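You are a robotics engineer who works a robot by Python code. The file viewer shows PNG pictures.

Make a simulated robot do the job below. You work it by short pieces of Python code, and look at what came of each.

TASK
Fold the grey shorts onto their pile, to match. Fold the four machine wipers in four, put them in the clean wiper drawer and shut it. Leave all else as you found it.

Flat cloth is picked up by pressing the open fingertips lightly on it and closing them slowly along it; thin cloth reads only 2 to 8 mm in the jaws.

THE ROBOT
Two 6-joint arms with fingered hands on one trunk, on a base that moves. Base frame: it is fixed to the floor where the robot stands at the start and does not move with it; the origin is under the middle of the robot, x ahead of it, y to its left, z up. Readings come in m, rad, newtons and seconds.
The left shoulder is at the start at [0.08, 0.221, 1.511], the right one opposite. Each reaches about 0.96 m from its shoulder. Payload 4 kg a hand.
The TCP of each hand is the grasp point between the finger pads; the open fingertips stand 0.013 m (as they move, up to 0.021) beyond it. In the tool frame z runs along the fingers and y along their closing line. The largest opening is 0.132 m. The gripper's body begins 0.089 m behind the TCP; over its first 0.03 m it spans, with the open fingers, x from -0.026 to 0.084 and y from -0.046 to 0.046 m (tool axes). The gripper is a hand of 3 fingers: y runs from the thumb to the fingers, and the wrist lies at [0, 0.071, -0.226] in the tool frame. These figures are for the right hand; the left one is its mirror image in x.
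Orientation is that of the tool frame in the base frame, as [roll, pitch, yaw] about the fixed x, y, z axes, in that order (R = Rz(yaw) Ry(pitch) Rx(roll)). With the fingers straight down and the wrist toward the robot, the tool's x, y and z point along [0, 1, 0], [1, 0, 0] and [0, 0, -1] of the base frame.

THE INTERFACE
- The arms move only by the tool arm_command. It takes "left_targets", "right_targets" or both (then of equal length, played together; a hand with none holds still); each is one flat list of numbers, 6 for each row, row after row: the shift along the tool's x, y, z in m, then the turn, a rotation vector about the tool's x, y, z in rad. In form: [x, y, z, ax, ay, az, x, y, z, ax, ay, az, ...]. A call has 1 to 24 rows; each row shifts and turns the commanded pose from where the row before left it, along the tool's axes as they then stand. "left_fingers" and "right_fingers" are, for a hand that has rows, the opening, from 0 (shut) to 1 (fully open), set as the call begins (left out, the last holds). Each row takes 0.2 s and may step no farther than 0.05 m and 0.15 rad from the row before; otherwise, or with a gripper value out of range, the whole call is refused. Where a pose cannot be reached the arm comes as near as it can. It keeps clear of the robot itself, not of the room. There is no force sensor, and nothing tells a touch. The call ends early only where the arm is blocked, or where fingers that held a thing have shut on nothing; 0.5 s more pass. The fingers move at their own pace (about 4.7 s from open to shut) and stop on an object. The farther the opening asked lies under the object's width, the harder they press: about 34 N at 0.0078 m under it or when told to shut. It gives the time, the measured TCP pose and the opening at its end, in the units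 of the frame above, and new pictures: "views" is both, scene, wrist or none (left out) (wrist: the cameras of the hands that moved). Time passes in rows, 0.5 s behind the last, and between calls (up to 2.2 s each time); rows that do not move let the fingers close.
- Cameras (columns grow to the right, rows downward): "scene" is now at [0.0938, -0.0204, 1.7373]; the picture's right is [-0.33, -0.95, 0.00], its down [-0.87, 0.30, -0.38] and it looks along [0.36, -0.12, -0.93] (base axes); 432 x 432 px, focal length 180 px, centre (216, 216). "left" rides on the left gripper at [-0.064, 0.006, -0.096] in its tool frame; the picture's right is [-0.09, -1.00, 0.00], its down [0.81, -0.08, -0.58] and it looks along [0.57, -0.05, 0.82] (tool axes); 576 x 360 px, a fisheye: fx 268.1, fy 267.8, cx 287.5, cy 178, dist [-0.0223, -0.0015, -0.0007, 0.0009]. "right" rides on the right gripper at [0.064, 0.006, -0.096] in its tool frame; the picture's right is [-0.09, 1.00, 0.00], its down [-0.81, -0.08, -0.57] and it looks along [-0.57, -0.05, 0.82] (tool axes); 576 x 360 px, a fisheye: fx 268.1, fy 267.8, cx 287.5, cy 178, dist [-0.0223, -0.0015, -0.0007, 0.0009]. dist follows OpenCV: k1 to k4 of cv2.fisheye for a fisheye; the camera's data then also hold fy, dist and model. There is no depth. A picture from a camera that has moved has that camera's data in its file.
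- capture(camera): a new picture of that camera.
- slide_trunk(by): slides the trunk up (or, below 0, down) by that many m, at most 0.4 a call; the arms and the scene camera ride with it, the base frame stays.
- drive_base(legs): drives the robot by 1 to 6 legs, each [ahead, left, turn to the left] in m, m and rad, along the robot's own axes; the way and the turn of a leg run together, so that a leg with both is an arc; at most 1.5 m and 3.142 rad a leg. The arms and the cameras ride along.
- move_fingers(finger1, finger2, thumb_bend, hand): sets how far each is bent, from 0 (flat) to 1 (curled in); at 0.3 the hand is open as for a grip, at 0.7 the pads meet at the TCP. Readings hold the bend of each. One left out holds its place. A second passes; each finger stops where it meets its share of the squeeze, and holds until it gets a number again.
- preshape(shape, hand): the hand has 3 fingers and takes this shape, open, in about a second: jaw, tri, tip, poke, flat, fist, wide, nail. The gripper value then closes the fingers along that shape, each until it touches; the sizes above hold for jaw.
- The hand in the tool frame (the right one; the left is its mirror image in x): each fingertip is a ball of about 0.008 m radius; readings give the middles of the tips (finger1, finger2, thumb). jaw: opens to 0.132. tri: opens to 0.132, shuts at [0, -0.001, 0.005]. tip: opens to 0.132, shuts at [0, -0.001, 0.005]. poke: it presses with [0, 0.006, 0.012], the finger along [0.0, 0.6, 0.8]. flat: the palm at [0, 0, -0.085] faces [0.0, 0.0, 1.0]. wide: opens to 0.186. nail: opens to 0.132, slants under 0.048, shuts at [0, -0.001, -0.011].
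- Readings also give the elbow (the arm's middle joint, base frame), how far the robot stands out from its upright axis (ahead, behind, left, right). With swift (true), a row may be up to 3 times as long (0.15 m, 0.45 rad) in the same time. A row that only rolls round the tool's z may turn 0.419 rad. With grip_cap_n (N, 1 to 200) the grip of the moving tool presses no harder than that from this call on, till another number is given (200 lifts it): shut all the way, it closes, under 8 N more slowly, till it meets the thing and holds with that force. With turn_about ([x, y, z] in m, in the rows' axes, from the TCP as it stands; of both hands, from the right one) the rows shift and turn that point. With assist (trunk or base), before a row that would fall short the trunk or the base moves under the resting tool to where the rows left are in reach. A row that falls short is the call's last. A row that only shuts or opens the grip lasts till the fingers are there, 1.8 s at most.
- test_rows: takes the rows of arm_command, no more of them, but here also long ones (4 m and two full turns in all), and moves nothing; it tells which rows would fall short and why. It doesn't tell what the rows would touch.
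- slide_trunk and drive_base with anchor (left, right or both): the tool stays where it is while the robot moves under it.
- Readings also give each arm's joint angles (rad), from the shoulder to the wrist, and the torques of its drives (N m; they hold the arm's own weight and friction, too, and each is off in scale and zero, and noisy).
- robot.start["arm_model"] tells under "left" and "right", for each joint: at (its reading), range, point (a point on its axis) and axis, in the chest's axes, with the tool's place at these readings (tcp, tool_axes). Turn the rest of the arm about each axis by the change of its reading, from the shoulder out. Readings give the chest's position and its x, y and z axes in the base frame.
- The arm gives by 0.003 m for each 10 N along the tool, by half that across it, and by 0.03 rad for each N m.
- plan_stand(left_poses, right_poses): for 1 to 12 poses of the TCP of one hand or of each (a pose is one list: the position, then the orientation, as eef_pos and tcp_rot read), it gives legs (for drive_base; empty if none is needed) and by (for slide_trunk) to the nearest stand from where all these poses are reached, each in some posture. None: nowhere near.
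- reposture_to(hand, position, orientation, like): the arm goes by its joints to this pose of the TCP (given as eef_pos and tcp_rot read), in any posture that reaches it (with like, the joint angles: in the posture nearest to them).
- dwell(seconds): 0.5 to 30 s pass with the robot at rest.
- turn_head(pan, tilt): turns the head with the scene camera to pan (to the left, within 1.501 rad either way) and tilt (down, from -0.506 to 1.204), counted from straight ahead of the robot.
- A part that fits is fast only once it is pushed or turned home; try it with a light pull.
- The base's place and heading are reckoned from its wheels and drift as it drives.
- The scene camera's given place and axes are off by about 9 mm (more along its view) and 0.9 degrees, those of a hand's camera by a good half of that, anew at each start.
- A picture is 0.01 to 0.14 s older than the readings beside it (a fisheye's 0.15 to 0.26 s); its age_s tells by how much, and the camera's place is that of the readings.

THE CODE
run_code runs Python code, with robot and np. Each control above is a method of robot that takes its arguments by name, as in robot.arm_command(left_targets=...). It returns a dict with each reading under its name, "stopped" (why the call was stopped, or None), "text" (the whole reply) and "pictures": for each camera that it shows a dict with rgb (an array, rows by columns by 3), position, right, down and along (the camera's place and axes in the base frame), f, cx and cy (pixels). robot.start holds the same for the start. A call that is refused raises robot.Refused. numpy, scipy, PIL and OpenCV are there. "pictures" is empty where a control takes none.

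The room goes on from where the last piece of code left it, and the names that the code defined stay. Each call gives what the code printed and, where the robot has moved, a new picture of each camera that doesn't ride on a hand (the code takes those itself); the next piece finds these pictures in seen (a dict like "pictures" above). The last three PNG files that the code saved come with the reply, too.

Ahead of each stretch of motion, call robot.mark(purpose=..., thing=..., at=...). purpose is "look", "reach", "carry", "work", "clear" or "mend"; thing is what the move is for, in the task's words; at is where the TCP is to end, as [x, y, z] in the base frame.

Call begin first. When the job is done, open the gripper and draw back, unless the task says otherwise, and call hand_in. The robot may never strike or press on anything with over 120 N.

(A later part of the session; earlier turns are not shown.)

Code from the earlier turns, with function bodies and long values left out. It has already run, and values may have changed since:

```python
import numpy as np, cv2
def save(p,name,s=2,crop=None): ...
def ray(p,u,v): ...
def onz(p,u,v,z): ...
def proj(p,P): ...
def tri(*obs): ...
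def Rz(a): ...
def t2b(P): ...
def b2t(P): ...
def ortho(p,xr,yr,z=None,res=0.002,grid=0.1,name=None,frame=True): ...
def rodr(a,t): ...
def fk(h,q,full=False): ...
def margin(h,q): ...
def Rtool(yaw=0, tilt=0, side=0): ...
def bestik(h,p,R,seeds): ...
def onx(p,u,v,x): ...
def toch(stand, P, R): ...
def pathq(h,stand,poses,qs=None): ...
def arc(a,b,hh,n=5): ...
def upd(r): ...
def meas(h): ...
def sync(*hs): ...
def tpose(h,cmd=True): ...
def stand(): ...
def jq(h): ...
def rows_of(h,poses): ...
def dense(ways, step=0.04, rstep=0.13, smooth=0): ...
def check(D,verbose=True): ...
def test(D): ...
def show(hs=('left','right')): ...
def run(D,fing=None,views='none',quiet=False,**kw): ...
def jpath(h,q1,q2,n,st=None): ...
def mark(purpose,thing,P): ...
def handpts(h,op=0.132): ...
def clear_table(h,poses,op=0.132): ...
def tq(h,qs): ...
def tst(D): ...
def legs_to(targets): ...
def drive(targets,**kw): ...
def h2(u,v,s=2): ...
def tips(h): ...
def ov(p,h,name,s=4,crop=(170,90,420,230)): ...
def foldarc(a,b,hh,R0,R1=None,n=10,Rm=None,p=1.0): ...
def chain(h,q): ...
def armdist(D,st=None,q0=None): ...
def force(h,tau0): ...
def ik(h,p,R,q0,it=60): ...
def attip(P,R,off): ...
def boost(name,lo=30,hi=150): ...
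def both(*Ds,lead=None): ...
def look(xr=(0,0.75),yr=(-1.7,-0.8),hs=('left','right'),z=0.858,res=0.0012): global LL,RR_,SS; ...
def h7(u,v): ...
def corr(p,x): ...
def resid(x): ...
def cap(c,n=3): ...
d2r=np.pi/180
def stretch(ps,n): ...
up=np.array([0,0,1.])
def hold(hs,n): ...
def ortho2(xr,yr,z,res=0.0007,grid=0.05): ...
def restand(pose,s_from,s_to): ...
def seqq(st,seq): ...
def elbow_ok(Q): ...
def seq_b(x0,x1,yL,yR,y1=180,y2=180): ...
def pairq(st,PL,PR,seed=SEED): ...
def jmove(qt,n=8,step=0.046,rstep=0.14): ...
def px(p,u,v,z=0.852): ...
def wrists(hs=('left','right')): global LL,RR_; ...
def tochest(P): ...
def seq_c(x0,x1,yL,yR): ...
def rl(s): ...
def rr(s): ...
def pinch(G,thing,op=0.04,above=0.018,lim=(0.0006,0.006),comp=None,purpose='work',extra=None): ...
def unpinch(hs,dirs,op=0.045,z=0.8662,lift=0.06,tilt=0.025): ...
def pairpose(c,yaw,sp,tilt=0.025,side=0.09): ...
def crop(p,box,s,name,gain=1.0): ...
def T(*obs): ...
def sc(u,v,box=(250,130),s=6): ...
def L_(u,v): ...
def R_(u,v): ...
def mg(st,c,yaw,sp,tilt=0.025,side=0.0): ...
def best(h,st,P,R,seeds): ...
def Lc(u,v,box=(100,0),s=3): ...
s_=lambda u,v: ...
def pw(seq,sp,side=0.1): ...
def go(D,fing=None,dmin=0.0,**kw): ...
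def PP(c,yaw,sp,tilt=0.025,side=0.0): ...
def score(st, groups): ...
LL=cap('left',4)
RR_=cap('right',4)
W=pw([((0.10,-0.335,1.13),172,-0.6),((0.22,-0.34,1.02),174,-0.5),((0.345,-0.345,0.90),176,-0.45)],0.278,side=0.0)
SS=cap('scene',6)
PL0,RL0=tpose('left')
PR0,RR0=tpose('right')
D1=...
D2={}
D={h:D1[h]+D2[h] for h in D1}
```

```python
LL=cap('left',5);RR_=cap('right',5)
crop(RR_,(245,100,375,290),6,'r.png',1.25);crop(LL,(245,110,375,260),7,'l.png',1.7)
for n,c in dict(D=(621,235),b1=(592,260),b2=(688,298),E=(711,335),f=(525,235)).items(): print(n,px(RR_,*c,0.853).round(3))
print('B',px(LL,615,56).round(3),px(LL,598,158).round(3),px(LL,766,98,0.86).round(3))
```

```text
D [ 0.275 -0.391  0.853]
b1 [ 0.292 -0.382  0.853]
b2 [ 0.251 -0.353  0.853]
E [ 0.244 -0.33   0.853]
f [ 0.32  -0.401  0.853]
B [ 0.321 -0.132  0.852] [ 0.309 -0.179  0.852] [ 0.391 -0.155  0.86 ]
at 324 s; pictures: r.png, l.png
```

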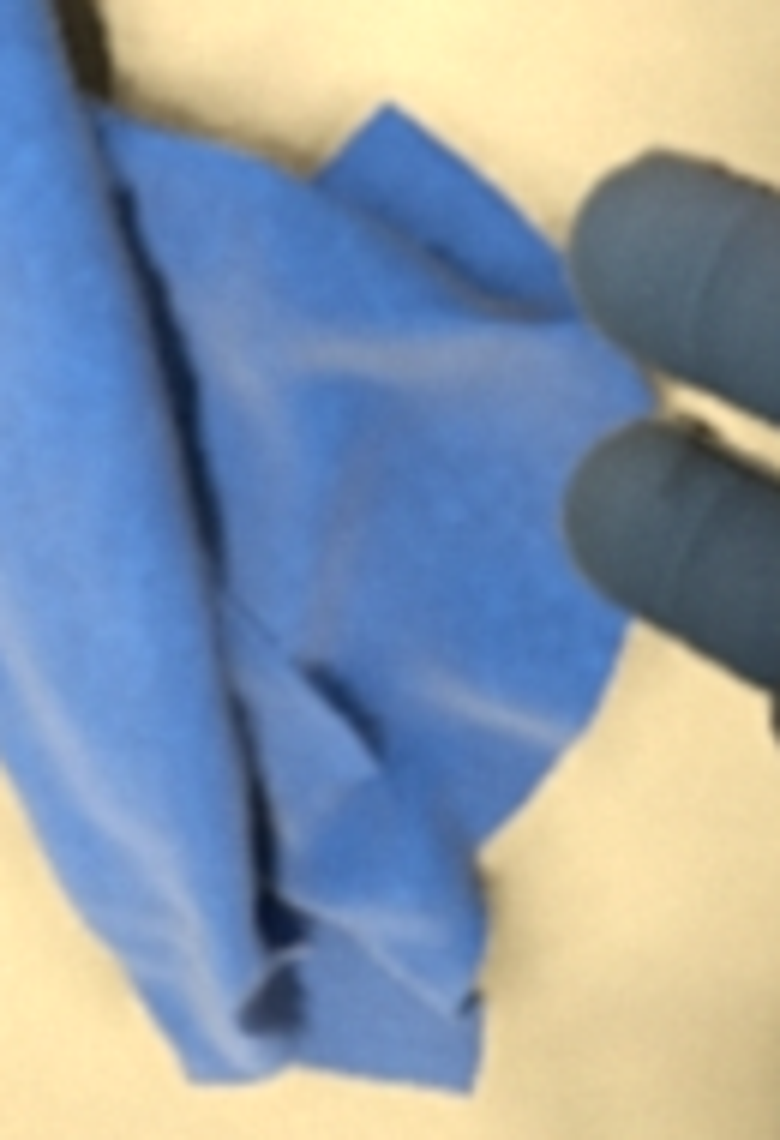

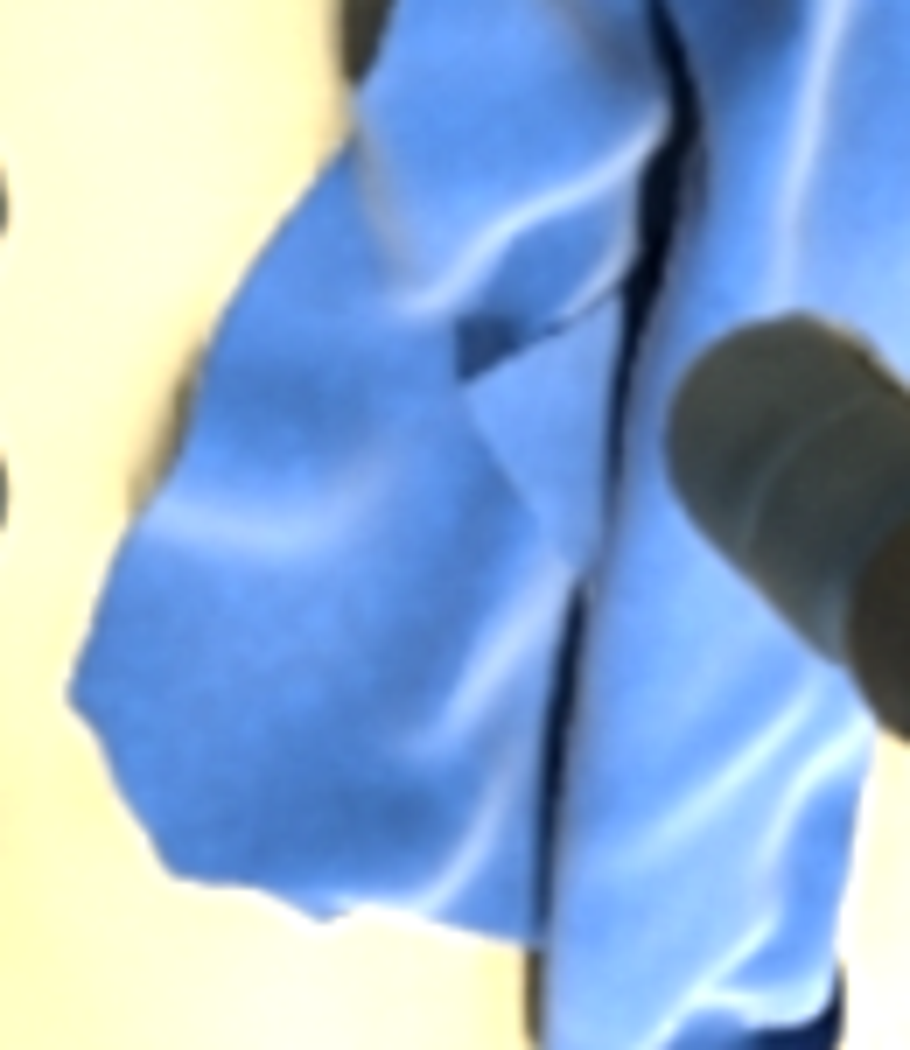

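```python
G={'left':(np.array([0.335,-0.155,0.8625]),Rtool(168*d2r,0.025)),'right':(np.array([0.282,-0.362,0.8628]),Rtool(200*d2r,0.015))}
D=dense({h:[(G[h][0]+0.018*up,G[h][1]),G[h]] for h in G},step=[0.03,0.006])
check(D);print(tst(D),armdist(D).min())
```

```text
left 9 rows, min margin -0.118 at 4, max dq 0.41 end q [-0.07  1.12  0.    0.2   0.55 -0.72  2.23]
right 9 rows, min margin 0.340 at 4, max dq 0.11 end q [-0.35  0.53  0.    1.23 -0.31 -1.15 -2.65]
left hand would fall short: row 5, 7, 9 (row 5: the arm is stretched; short by 0.007 m and 0.017 rad; the last pose is in reach with the trunk moved by -0.05 m; with assi 0.20451652852200214
at 324 s; pictures: scene
```

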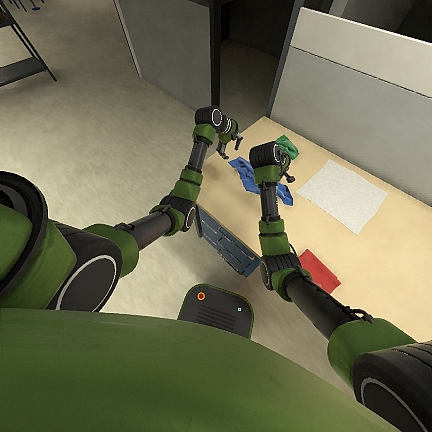

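```python
mark('mend','blue wiper',(0.297,-0.13,0.99))
r=drive([(-0.315,-0.585,0.451)])
wrists();ortho2((0.19,0.46),(-0.46,-0.08),0.853,res=0.0006)
D=dense({h:[(G[h][0]+0.018*up,G[h][1]),G[h]] for h in G},step=[0.03,0.006])
check(D);print(tst(D),armdist(D).min())
```

```text
stopped None stand [-0.308 -0.585  0.446  1.365]
left 9 rows, min margin 0.465 at 0, max dq 0.17 end q [-0.11  0.8   0.    0.76  0.39 -1.    2.48]
right 9 rows, min margin 0.299 at 4, max dq 0.10 end q [-0.35  0.37  0.    1.48 -0.29 -1.23 -2.69]
every row is in reach 0.21284352905256088
at 325 s; pictures: scene, l.png, r.png, o2.png
```

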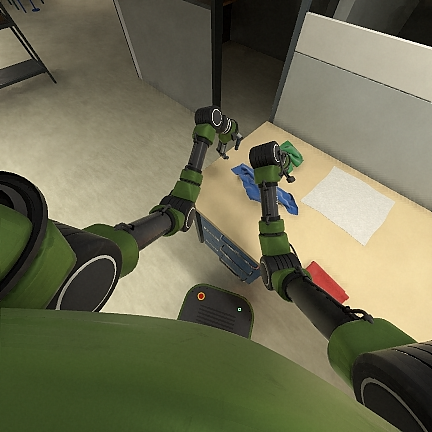

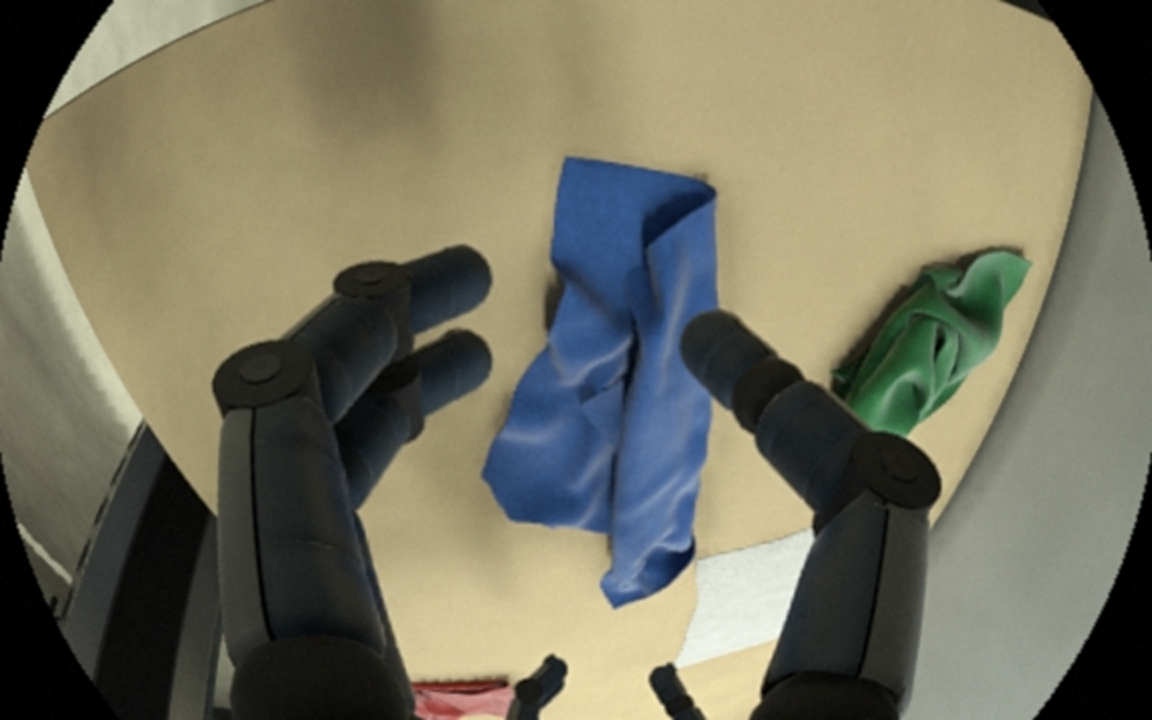

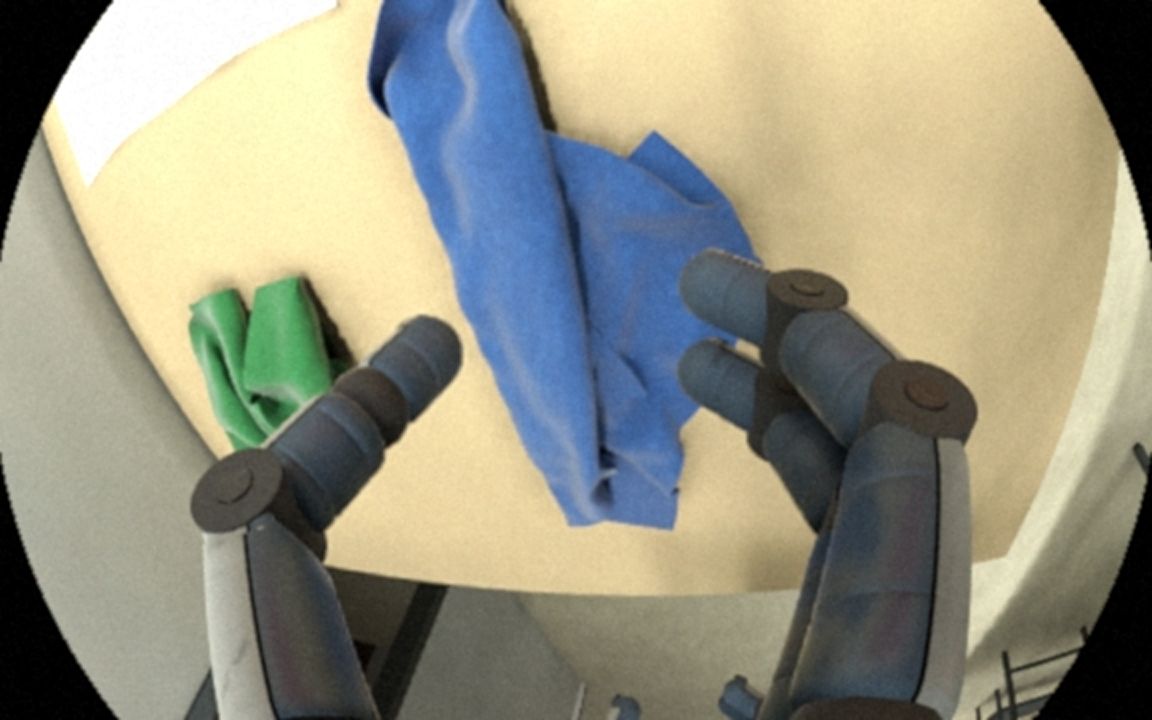

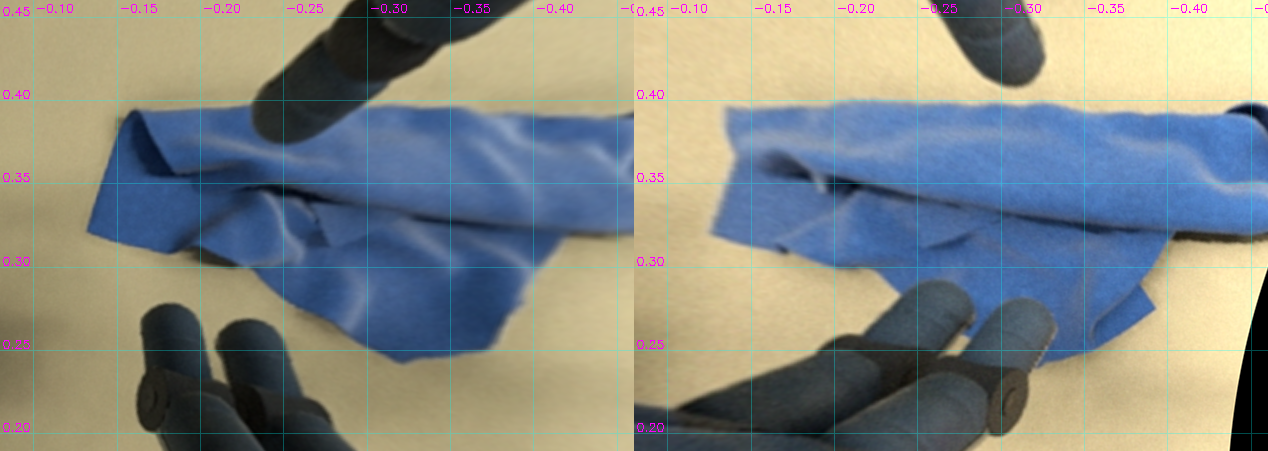

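```python
G={'left':(np.array([0.336,-0.155,0.8625]),Rtool(166*d2r,0.025)),'right':(np.array([0.286,-0.363,0.8628]),Rtool(202*d2r,-0.01))}
ok=pinch(G,'blue wiper',op=0.038,purpose='mend')
wrists()
```

```text
left at [ 0.3381 -0.155   0.8654] err mm [ 2.1 -0.   2.9] rot err 0.012 open 0.0388 bend [0.59, 0.59, 0.58]
right at [ 0.2863 -0.3628  0.8646] err mm [0.3 0.2 1.8] rot err 0.006 open 0.0388 bend [0.59, 0.59, 0.58]
left at [ 0.3378 -0.1549  0.8655] err mm [1.8 0.1 3. ] rot err 0.005 open 0.0 bend [0.73, 0.72, 0.73]
right at [ 0.2869 -0.3622  0.8653] err mm [0.9 0.8 2.5] rot err 0.007 open 0.0 bend [0.72, 0.72, 0.7]
held? {'left': True, 'right': True}
at 332 s; pictures: scene, l.png, r.png
```

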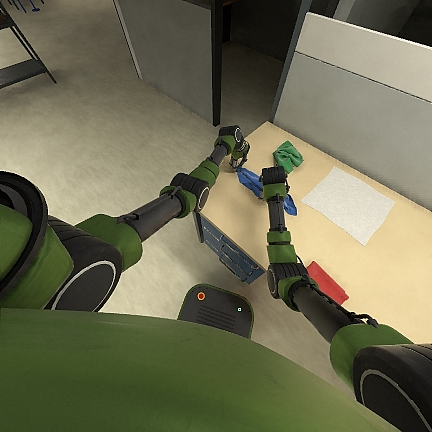

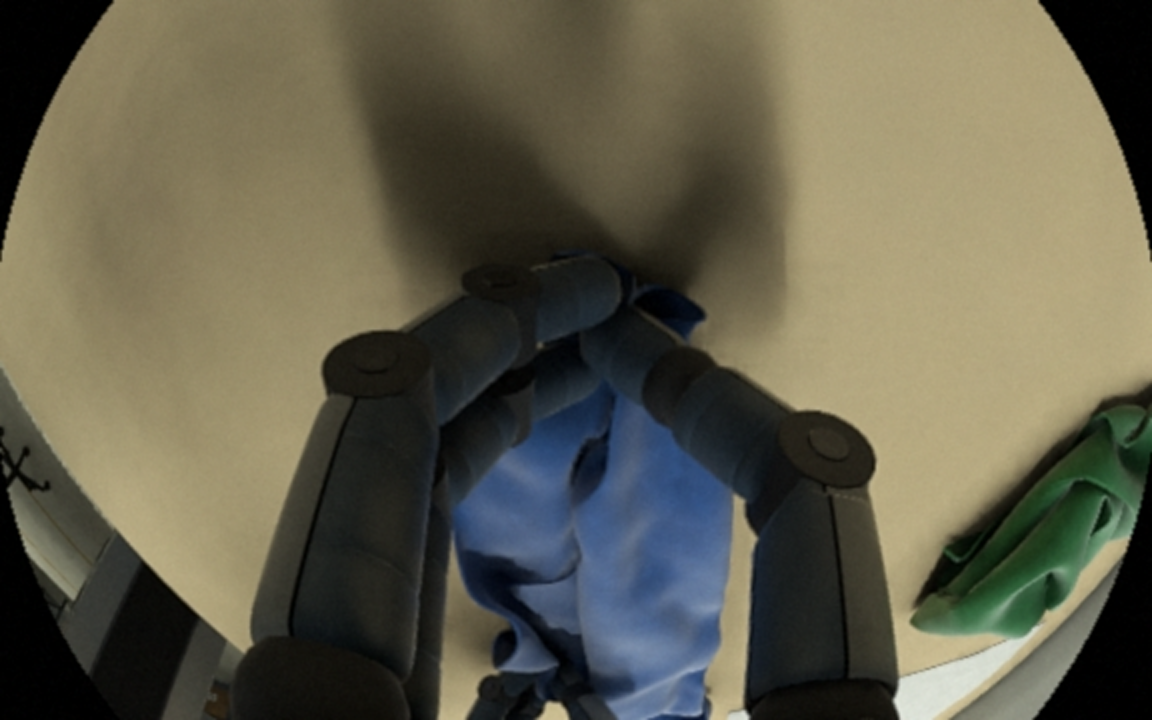

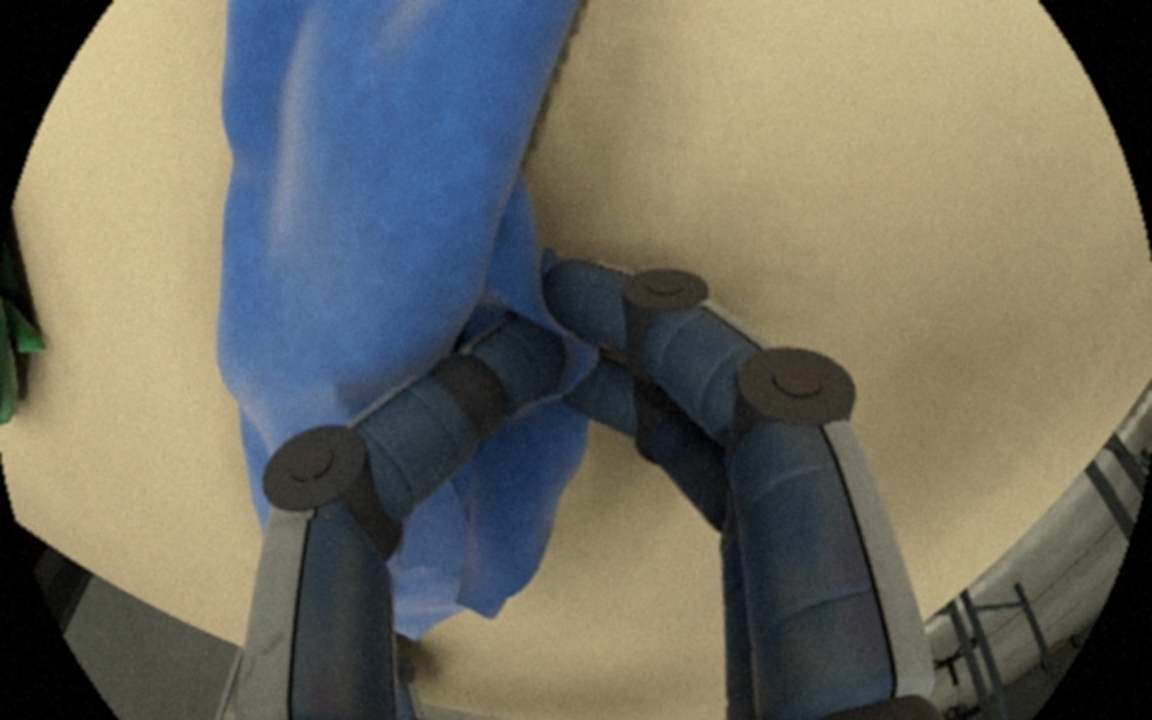

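```python
print(px(LL,560,255).round(3),px(LL,704,312,0.86).round(3))
D={h:[(tpose(h)[0]+up*d,tpose(h)[1]) for d in (0.008,0.02,0.032)] for h in G}
run(D)
wrists()
```

```text
[ 0.336 -0.14   0.852] [ 0.367 -0.155  0.86 ]
left at [ 0.337  -0.1542  0.8936] err mm [ 1.   0.8 -0.9] rot err 0.002 open 0.0 bend [0.73, 0.72, 0.74]
right at [ 0.2872 -0.3627  0.8939] err mm [ 1.2  0.3 -0.9] rot err 0.007 open 0.0 bend [0.72, 0.72, 0.72]
at 334 s; pictures: scene, l.png, r.png
```

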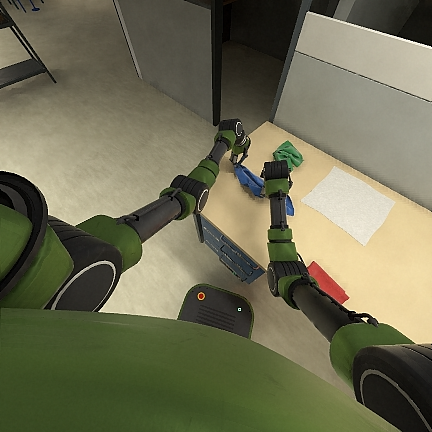

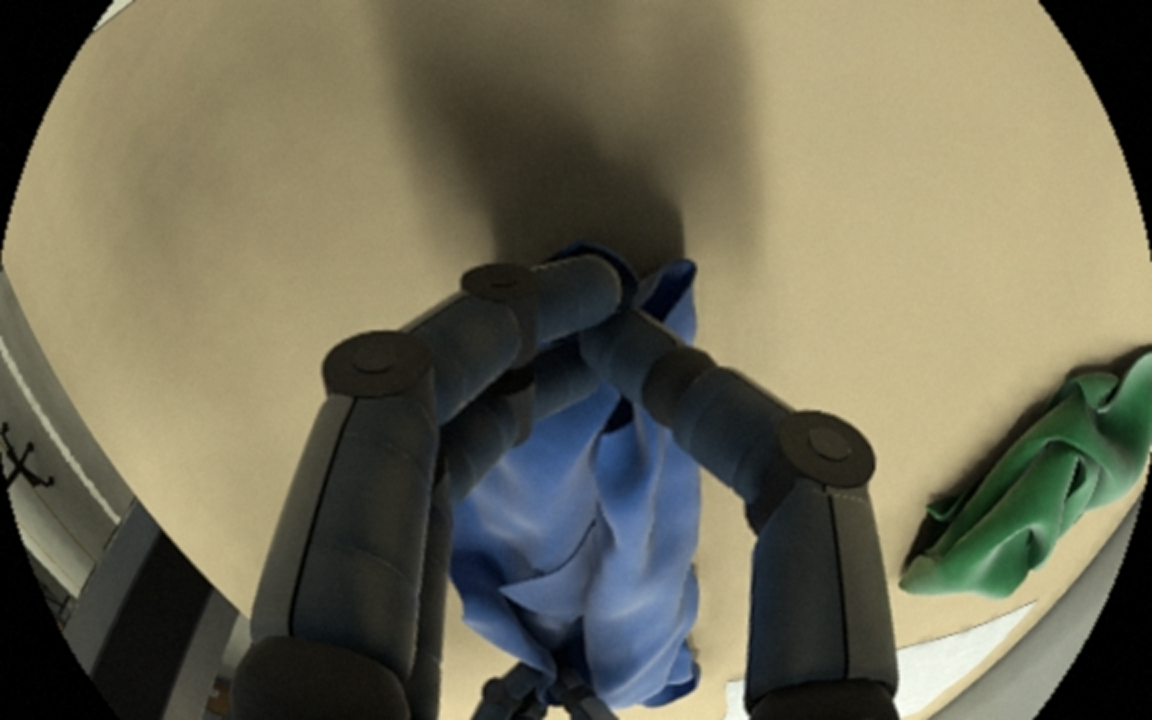

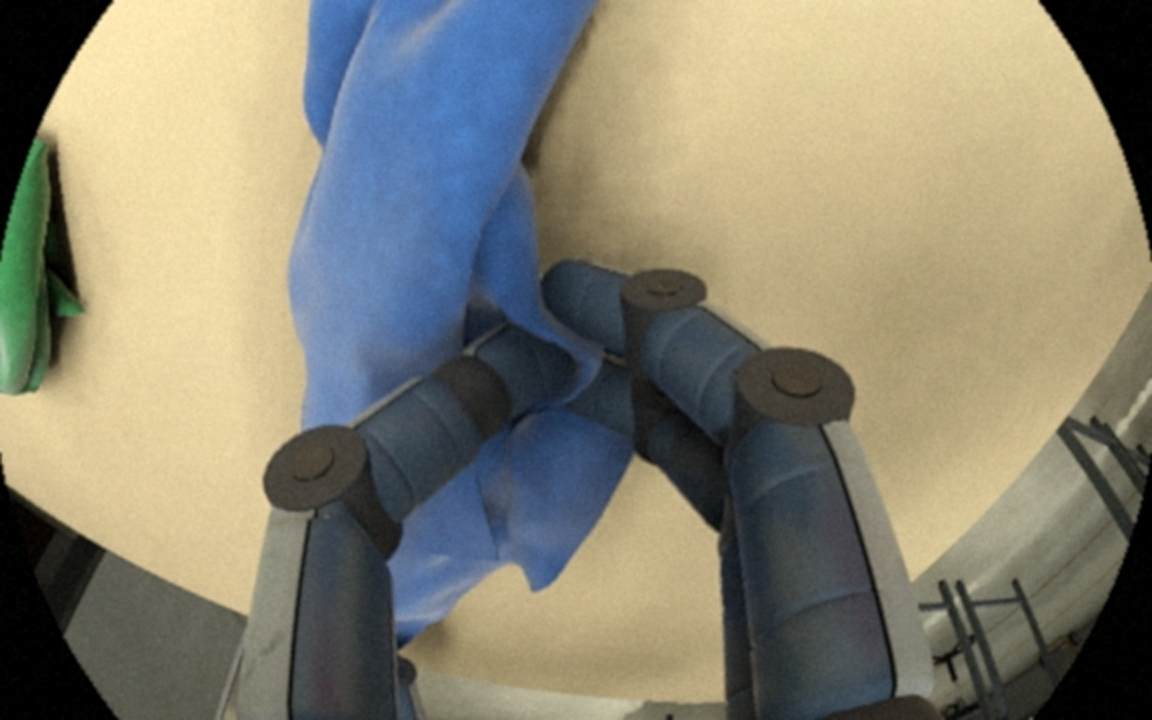

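```python
W={'left':[(np.array([0.335,-0.15,0.95]),Rtool(168*d2r,-0.15))],'right':[(np.array([0.29,-0.385,0.95]),Rtool(190*d2r,-0.15))]}
W2=pw([((0.29,-0.28,1.07),173,-0.4),((0.20,-0.29,1.19),172,-0.6)],0.258,side=0)
W={h:W[h]+W2[h] for h in W}
D=dense(W,step=0.024,smooth=1)
mark('mend','blue wiper',(0.20,-0.29,1.19))
go(D)
wrists();SS=cap('scene');crop(SS,(190,80,350,240),5,'s.png',1.3)
```

```text
left 14 rows, min margin 0.180 at 13, max dq 0.15 end q [ 0.09  0.52  0.    2.1   0.65 -1.43  2.82]
right 14 rows, min margin 0.288 at 13, max dq 0.08 end q [-0.76  0.45  0.    2.23 -1.25 -1.72 -2.69]
every row is in reach armdist 0.224
left at [ 0.2174 -0.1691  1.1895] err mm [-0.5 -6.8 -0.5] rot err 0.019 open 0.0 bend [0.72, 0.72, 0.75]
right at [ 0.1827 -0.411   1.1898] err mm [ 0.7  6.8 -0.2] rot err 0.016 open 0.0 bend [0.72, 0.72, 0.72]
at 339 s; pictures: scene, l.png, r.png, s.png
```

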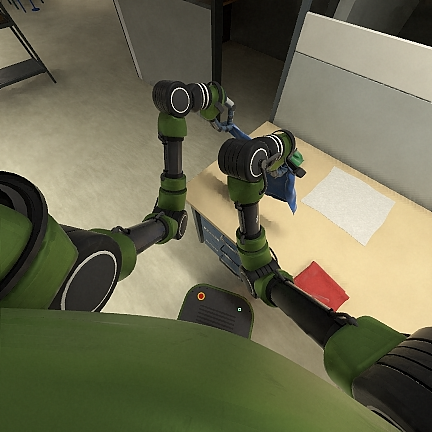

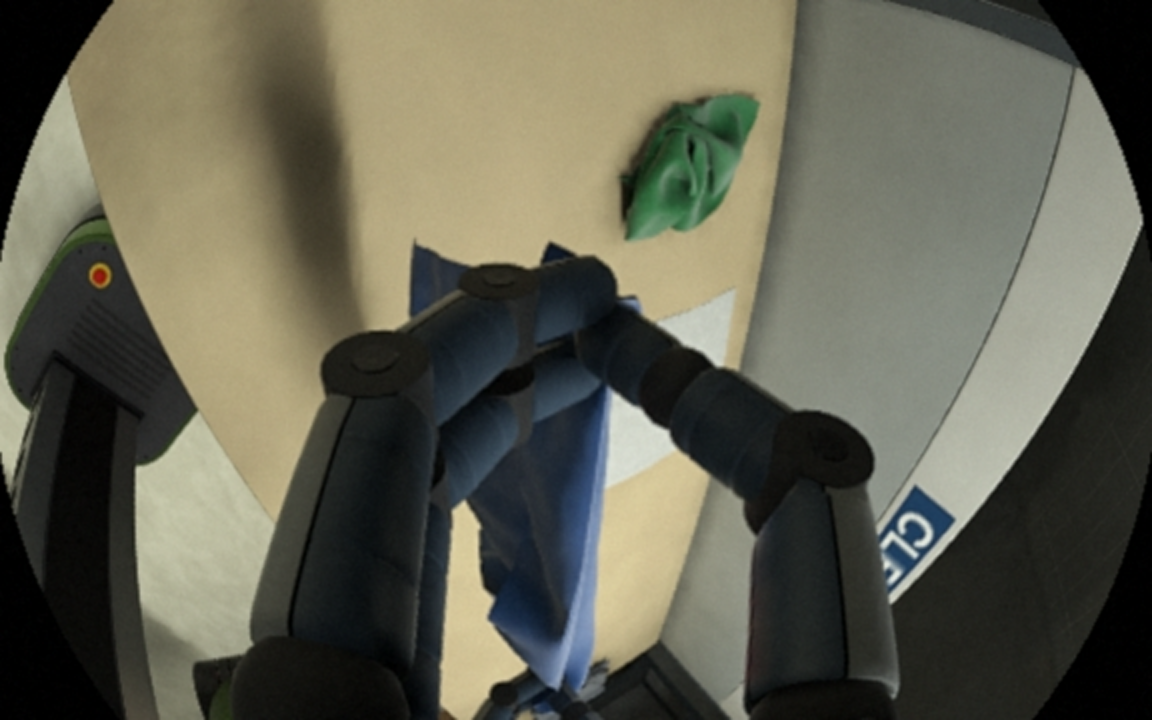

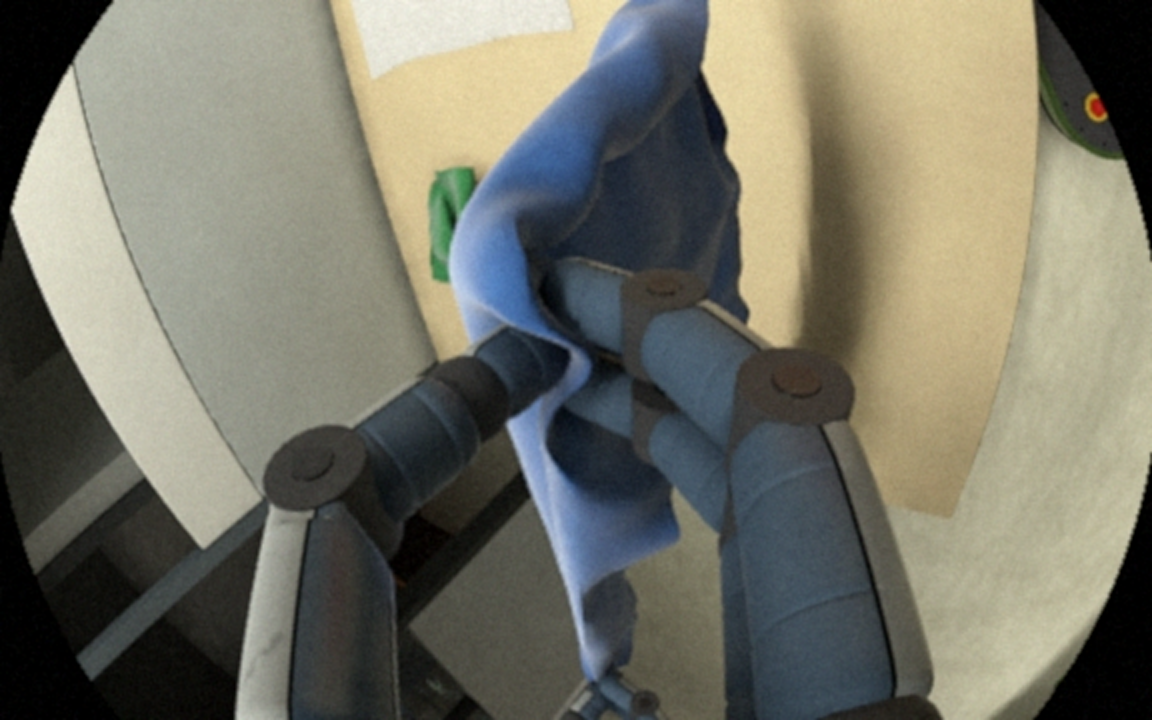

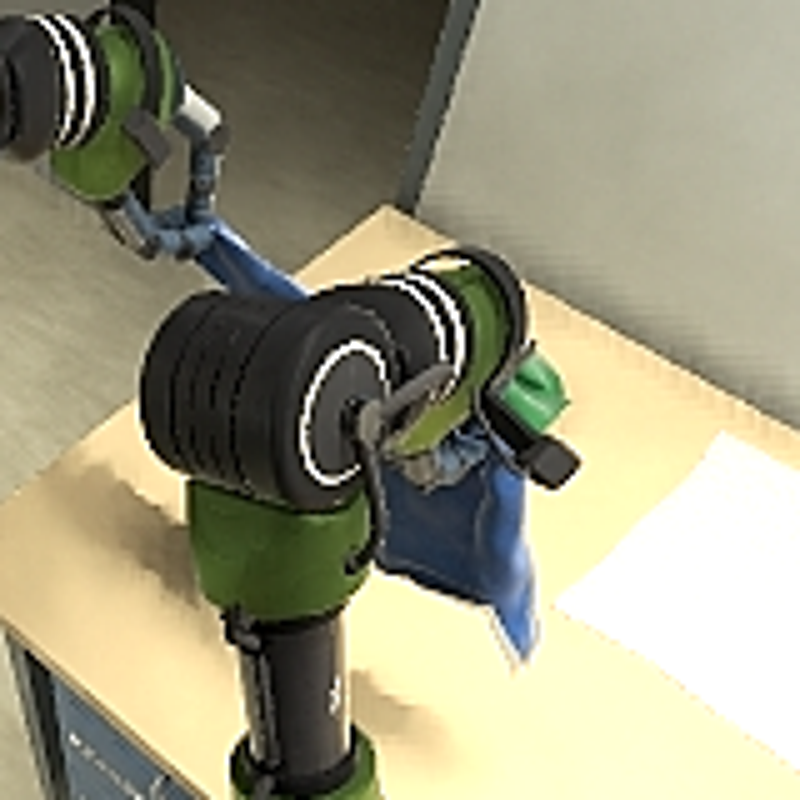

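```python
W=pw([((0.16,-0.28,1.195),172,-0.62),((0.095,-0.265,1.16),172,-0.62),((0.23,-0.275,1.04),174,-0.5),((0.385,-0.285,0.905),176,-0.45)],0.24,side=0.0)
D=dense(W,step=0.03,smooth=1)
mark('mend','blue wiper',(0.385,-0.285,0.905))
go(D)
wrists();look((-0.05,0.55),(-0.7,0.0))
```

```text
left 18 rows, min margin 0.168 at 0, max dq 0.16 end q [-0.11  0.63  0.    1.03  0.64 -0.65  2.43]
right 18 rows, min margin 0.195 at 3, max dq 0.09 end q [-0.34  0.34  0.    1.49 -0.9  -1.08 -2.17]
every row is in reach armdist 0.199
left at [ 0.3937 -0.168   0.9056] err mm [ 0.4 -2.7  0.6] rot err 0.009 open 0.0 bend [0.72, 0.72, 0.75]
right at [ 0.3768 -0.4026  0.9064] err mm [0.2 2.1 1.4] rot err 0.007 open 0.0 bend [0.72, 0.72, 0.72]
at 347 s; pictures: scene, l.png, r.png, o.png
```

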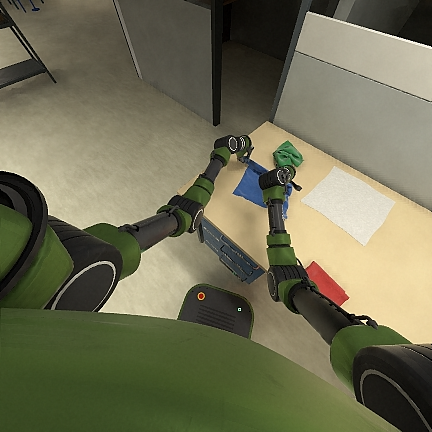

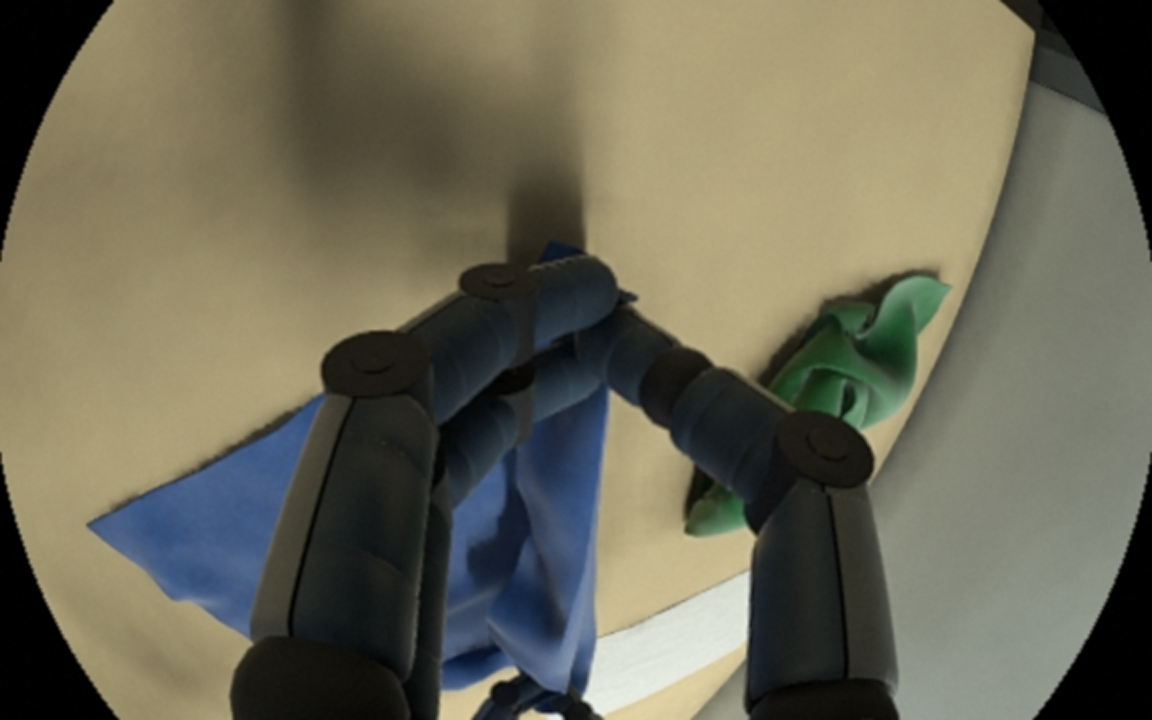

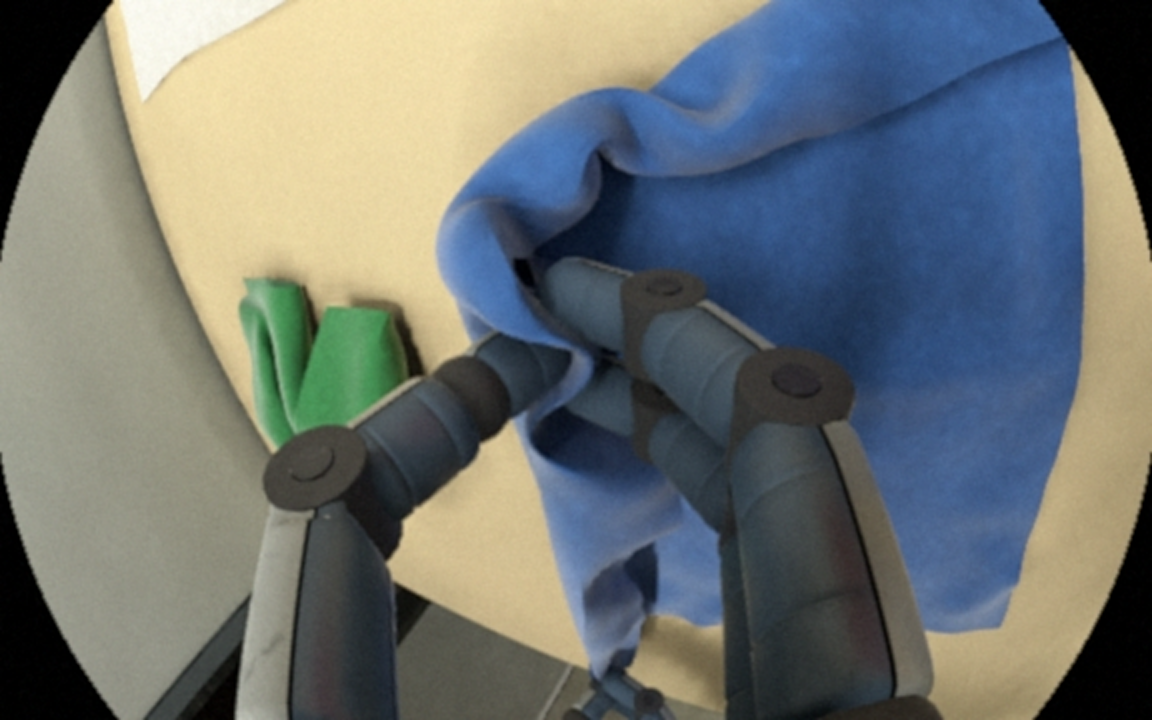

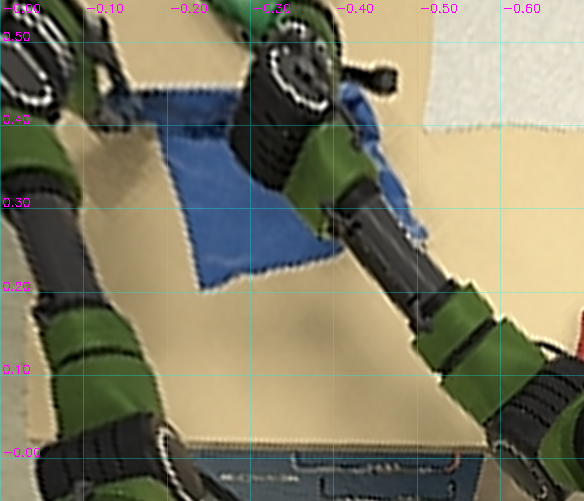

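```python
mark('clear','blue wiper',(0.22,-0.37,0.97))
PL0,RL0=tpose('left');PR0,RR0=tpose('right')
D1={'left':[(PL0+np.array([0.002,0,0])*i,RL0) for i in range(1,7)],'right':[(PR0+np.array([0.002,0,0])*i,RR0) for i in range(1,7)]}
D2={}
for h,P0,R0,Pe,ye in (('left',PL0,RL0,np.array([0.215,-0.255,0.96]),178),('right',PR0,RR0,np.array([0.255,-0.485,0.96]),190)):
    Re=Rtool(ye*d2r,-0.1)
    D2[h]=stretch([D1[h][-1],(P0+np.array([0.0,0,0.04]),R0),((P0+Pe)/2+0.04*up,Rtool((176+ye)/2*d2r,-0.3)),(Pe,Re)],10)[1:]
D={h:D1[h]+D2[h] for h in D1}
go(D,fing={'left':0.042,'right':0.042})
wrists();ortho2((0.15,0.46),(-0.58,-0.12),0.854,res=0.0007)
```

```text
left 15 rows, min margin 0.073 at 14, max dq 0.17 end q [-0.23  0.32  0.    1.82  0.18 -1.37  2.93]
right 15 rows, min margin 0.262 at 14, max dq 0.12 end q [-0.24  0.16  0.    2.06 -0.36 -1.49 -2.74]
every row is in reach armdist 0.221
left at [ 0.2156 -0.255   0.9592] err mm [ 0.6 -0.  -0.8] rot err 0.007 open 0.0422 bend [0.57, 0.57, 0.57]
right at [ 0.2564 -0.4852  0.9594] err mm [ 1.4 -0.2 -0.6] rot err 0.006 open 0.0442 bend [0.57, 0.57, 0.56]
at 351 s; pictures: scene, l.png, r.png, o2.png
```

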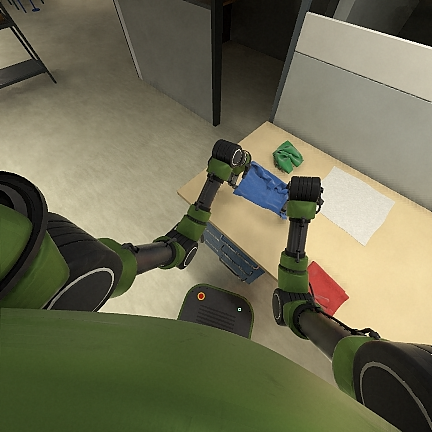

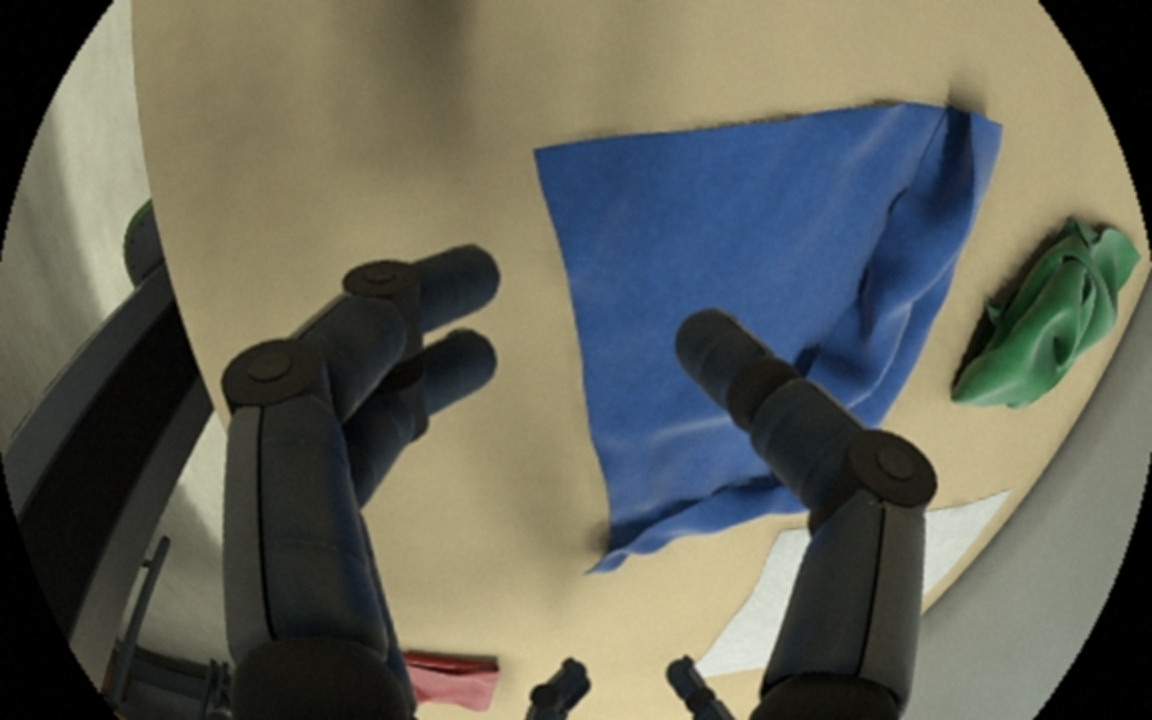

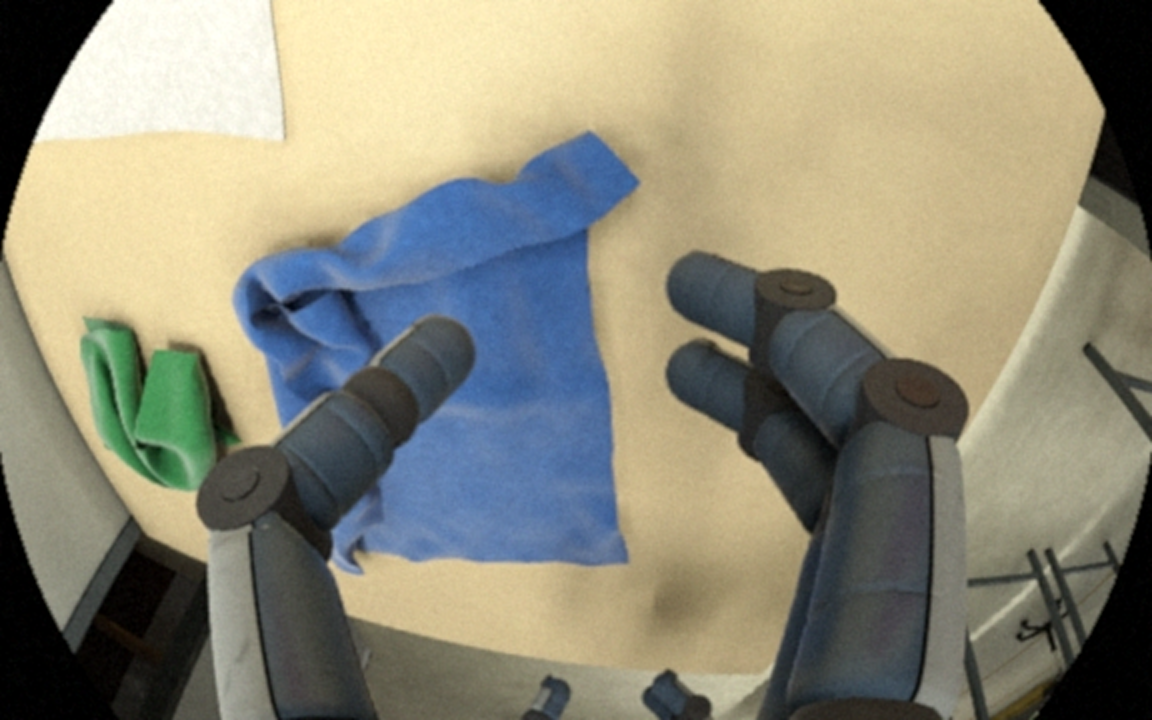

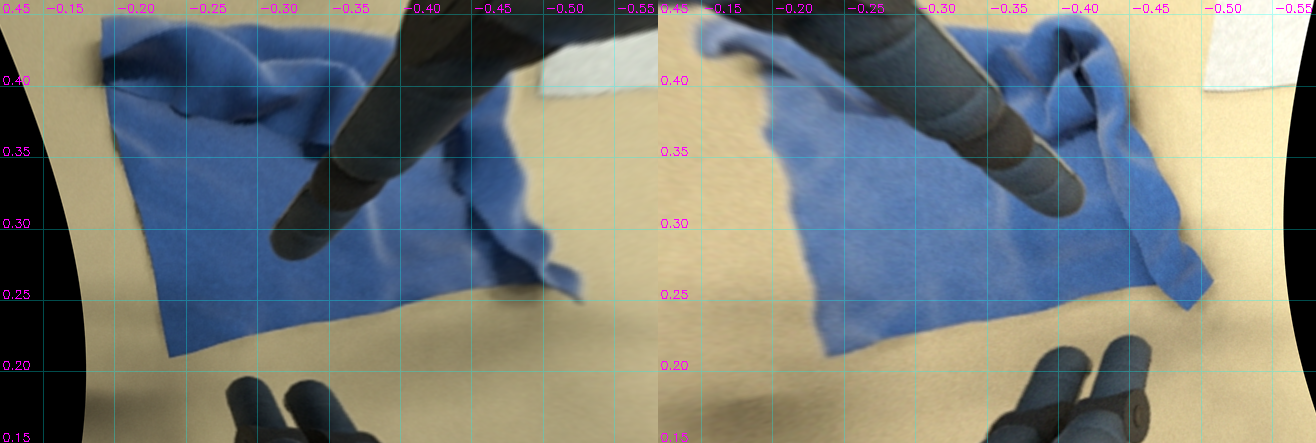

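```python
def zseq(ce,yaw,L=0.26,half=0.156,d=1):
    # ce: where the free lower end is to lie (centre); d=+1: fold on the thumb side
    t=np.array([-np.cos(yaw*d2r),-np.sin(yaw*d2r),0])*d;c=np.array([ce[0],ce[1],0.8625])
    return [(c-0.02*t+up*(L+0.03),yaw,-0.6),(c+0.0*t+up*(L-0.005),yaw,-0.58),(c+0.08*t+up*(L-0.08),yaw,-0.42),(c+0.155*t+up*(L-half+0.005),yaw,-0.22),(c+0.12*t+up*0.075,yaw,-0.1),(c+0.08*t+up*0.04,yaw,0),(c+0.051*t+up*0.004,yaw,0.025)]
for ce in [(0.12,-0.385),(0.16,-0.385),(0.18,-0.36),(0.16,-0.34)]:
  for yaw in (165,172):
    o=seqq(stand(),[PP(c,y,0.24,tl) for c,y,tl in zseq(ce,yaw)])
    # second fold pinch on the left end, other wrist branch
    t=np.array([-np.cos(yaw*d2r),-np.sin(yaw*d2r)]);n=np.array([np.sin(yaw*d2r),-np.cos(yaw*d2r)])
    c2=np.array(ce)+0.08*t+0.125*n
    SB={'left':np.array([0.2,0.3,0,1.2,0,-1.3,-2.2]),'right':np.array([-0.3,0.3,0,1.2,0,-1.3,2.2])}
    o2=pairq(stand(),*PP((c2[0],c2[1],0.8635),yaw+90,0.11,0.025,0.03),SB)
    o3=pairq(stand(),*PP((c2[0],c2[1],1.15),yaw+90,0.11,-0.6,0.03),SB)
    print(ce,yaw,None if o is None else np.round(o[:2],2),c2.round(2),None if o2 is None else (np.round(o2[:2],2),o2[2]['right'][3].round(2),o2[2]['left'][3].round(2)),None if o3 is None else np.round(o3[:2],2))
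```

```text
(0.12, -0.385) 165 [0.1  0.22] [ 0.23 -0.28] (array([0.39, 0.11]), np.float64(1.24), np.float64(1.59)) [0.27 0.11]
(0.12, -0.385) 172 [0.02 0.23] [ 0.22 -0.27] (array([0.31, 0.1 ]), np.float64(1.19), np.float64(1.61)) [0.2  0.11]
(0.16, -0.385) 165 [0.12 0.22] [ 0.27 -0.28] (array([0.43, 0.1 ]), np.float64(1.07), np.float64(1.43)) [0.3  0.11]
(0.16, -0.385) 172 [0.05 0.23] [ 0.26 -0.27] (array([0.35, 0.1 ]), np.float64(1.02), np.float64(1.46)) [0.22 0.1 ]
(0.18, -0.36) 165 [0.2  0.22] [ 0.29 -0.26] (array([0.48, 0.1 ]), np.float64(0.86), np.float64(1.33)) [0.34 0.11]
(0.18, -0.36) 172 [0.12 0.23] [ 0.28 -0.25] (array([0.41, 0.1 ]), np.float64(0.78), np.float64(1.36)) [0.27 0.1 ]
(0.16, -0.34) 165 [0.17 0.21] [ 0.27 -0.24] (array([0.48, 0.11]), np.float64(0.87), np.float64(1.41)) [0.35 0.11]
(0.16, -0.34) 172 [0.15 0.22] [ 0.26 -0.23] (array([0.41, 0.1 ]), np.float64(0.78), np.float64(1.44)) [0.28 0.1 ]
at 351 s; pictures: none, as the robot has not moved
```

```python
G={'left':(np.array([0.246,-0.256,0.8622]),Rtool(177*d2r,0.025)),'right':(np.array([0.292,-0.470,0.8630]),Rtool(192*d2r,0.015))}
D=dense({h:[(G[h][0]+0.018*up,G[h][1]),G[h]] for h in G},step=[0.03,0.006]);check(D)
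ok=pinch(G,'blue wiper',op=0.04,purpose='work')
wrists()
```

```text
left 7 rows, min margin 0.084 at 0, max dq 0.12 end q [-0.26  0.4   0.    1.44  0.16 -1.19  2.89]
right 7 rows, min margin 0.254 at 2, max dq 0.11 end q [-0.18  0.22  0.    1.7  -0.27 -1.29 -2.73]
left at [ 0.2471 -0.2565  0.8646] err mm [ 1.1 -0.5  2.4] rot err 0.005 open 0.0411 bend [0.58, 0.58, 0.57]
right at [ 0.2933 -0.4708  0.8655] err mm [ 1.3 -0.8  2.5] rot err 0.009 open 0.0408 bend [0.58, 0.58, 0.57]
left at [ 0.2474 -0.2564  0.8648] err mm [ 1.4 -0.4  2.6] rot err 0.002 open 0.0 bend [0.72, 0.72, 0.7]
right at [ 0.2932 -0.4699  0.8644] err mm [1.2 0.1 1.4] rot err 0.006 open 0.0003 bend [0.72, 0.74, 0.69]
held? {'left': True, 'right': True}
at 358 s; pictures: scene, l.png, r.png
```

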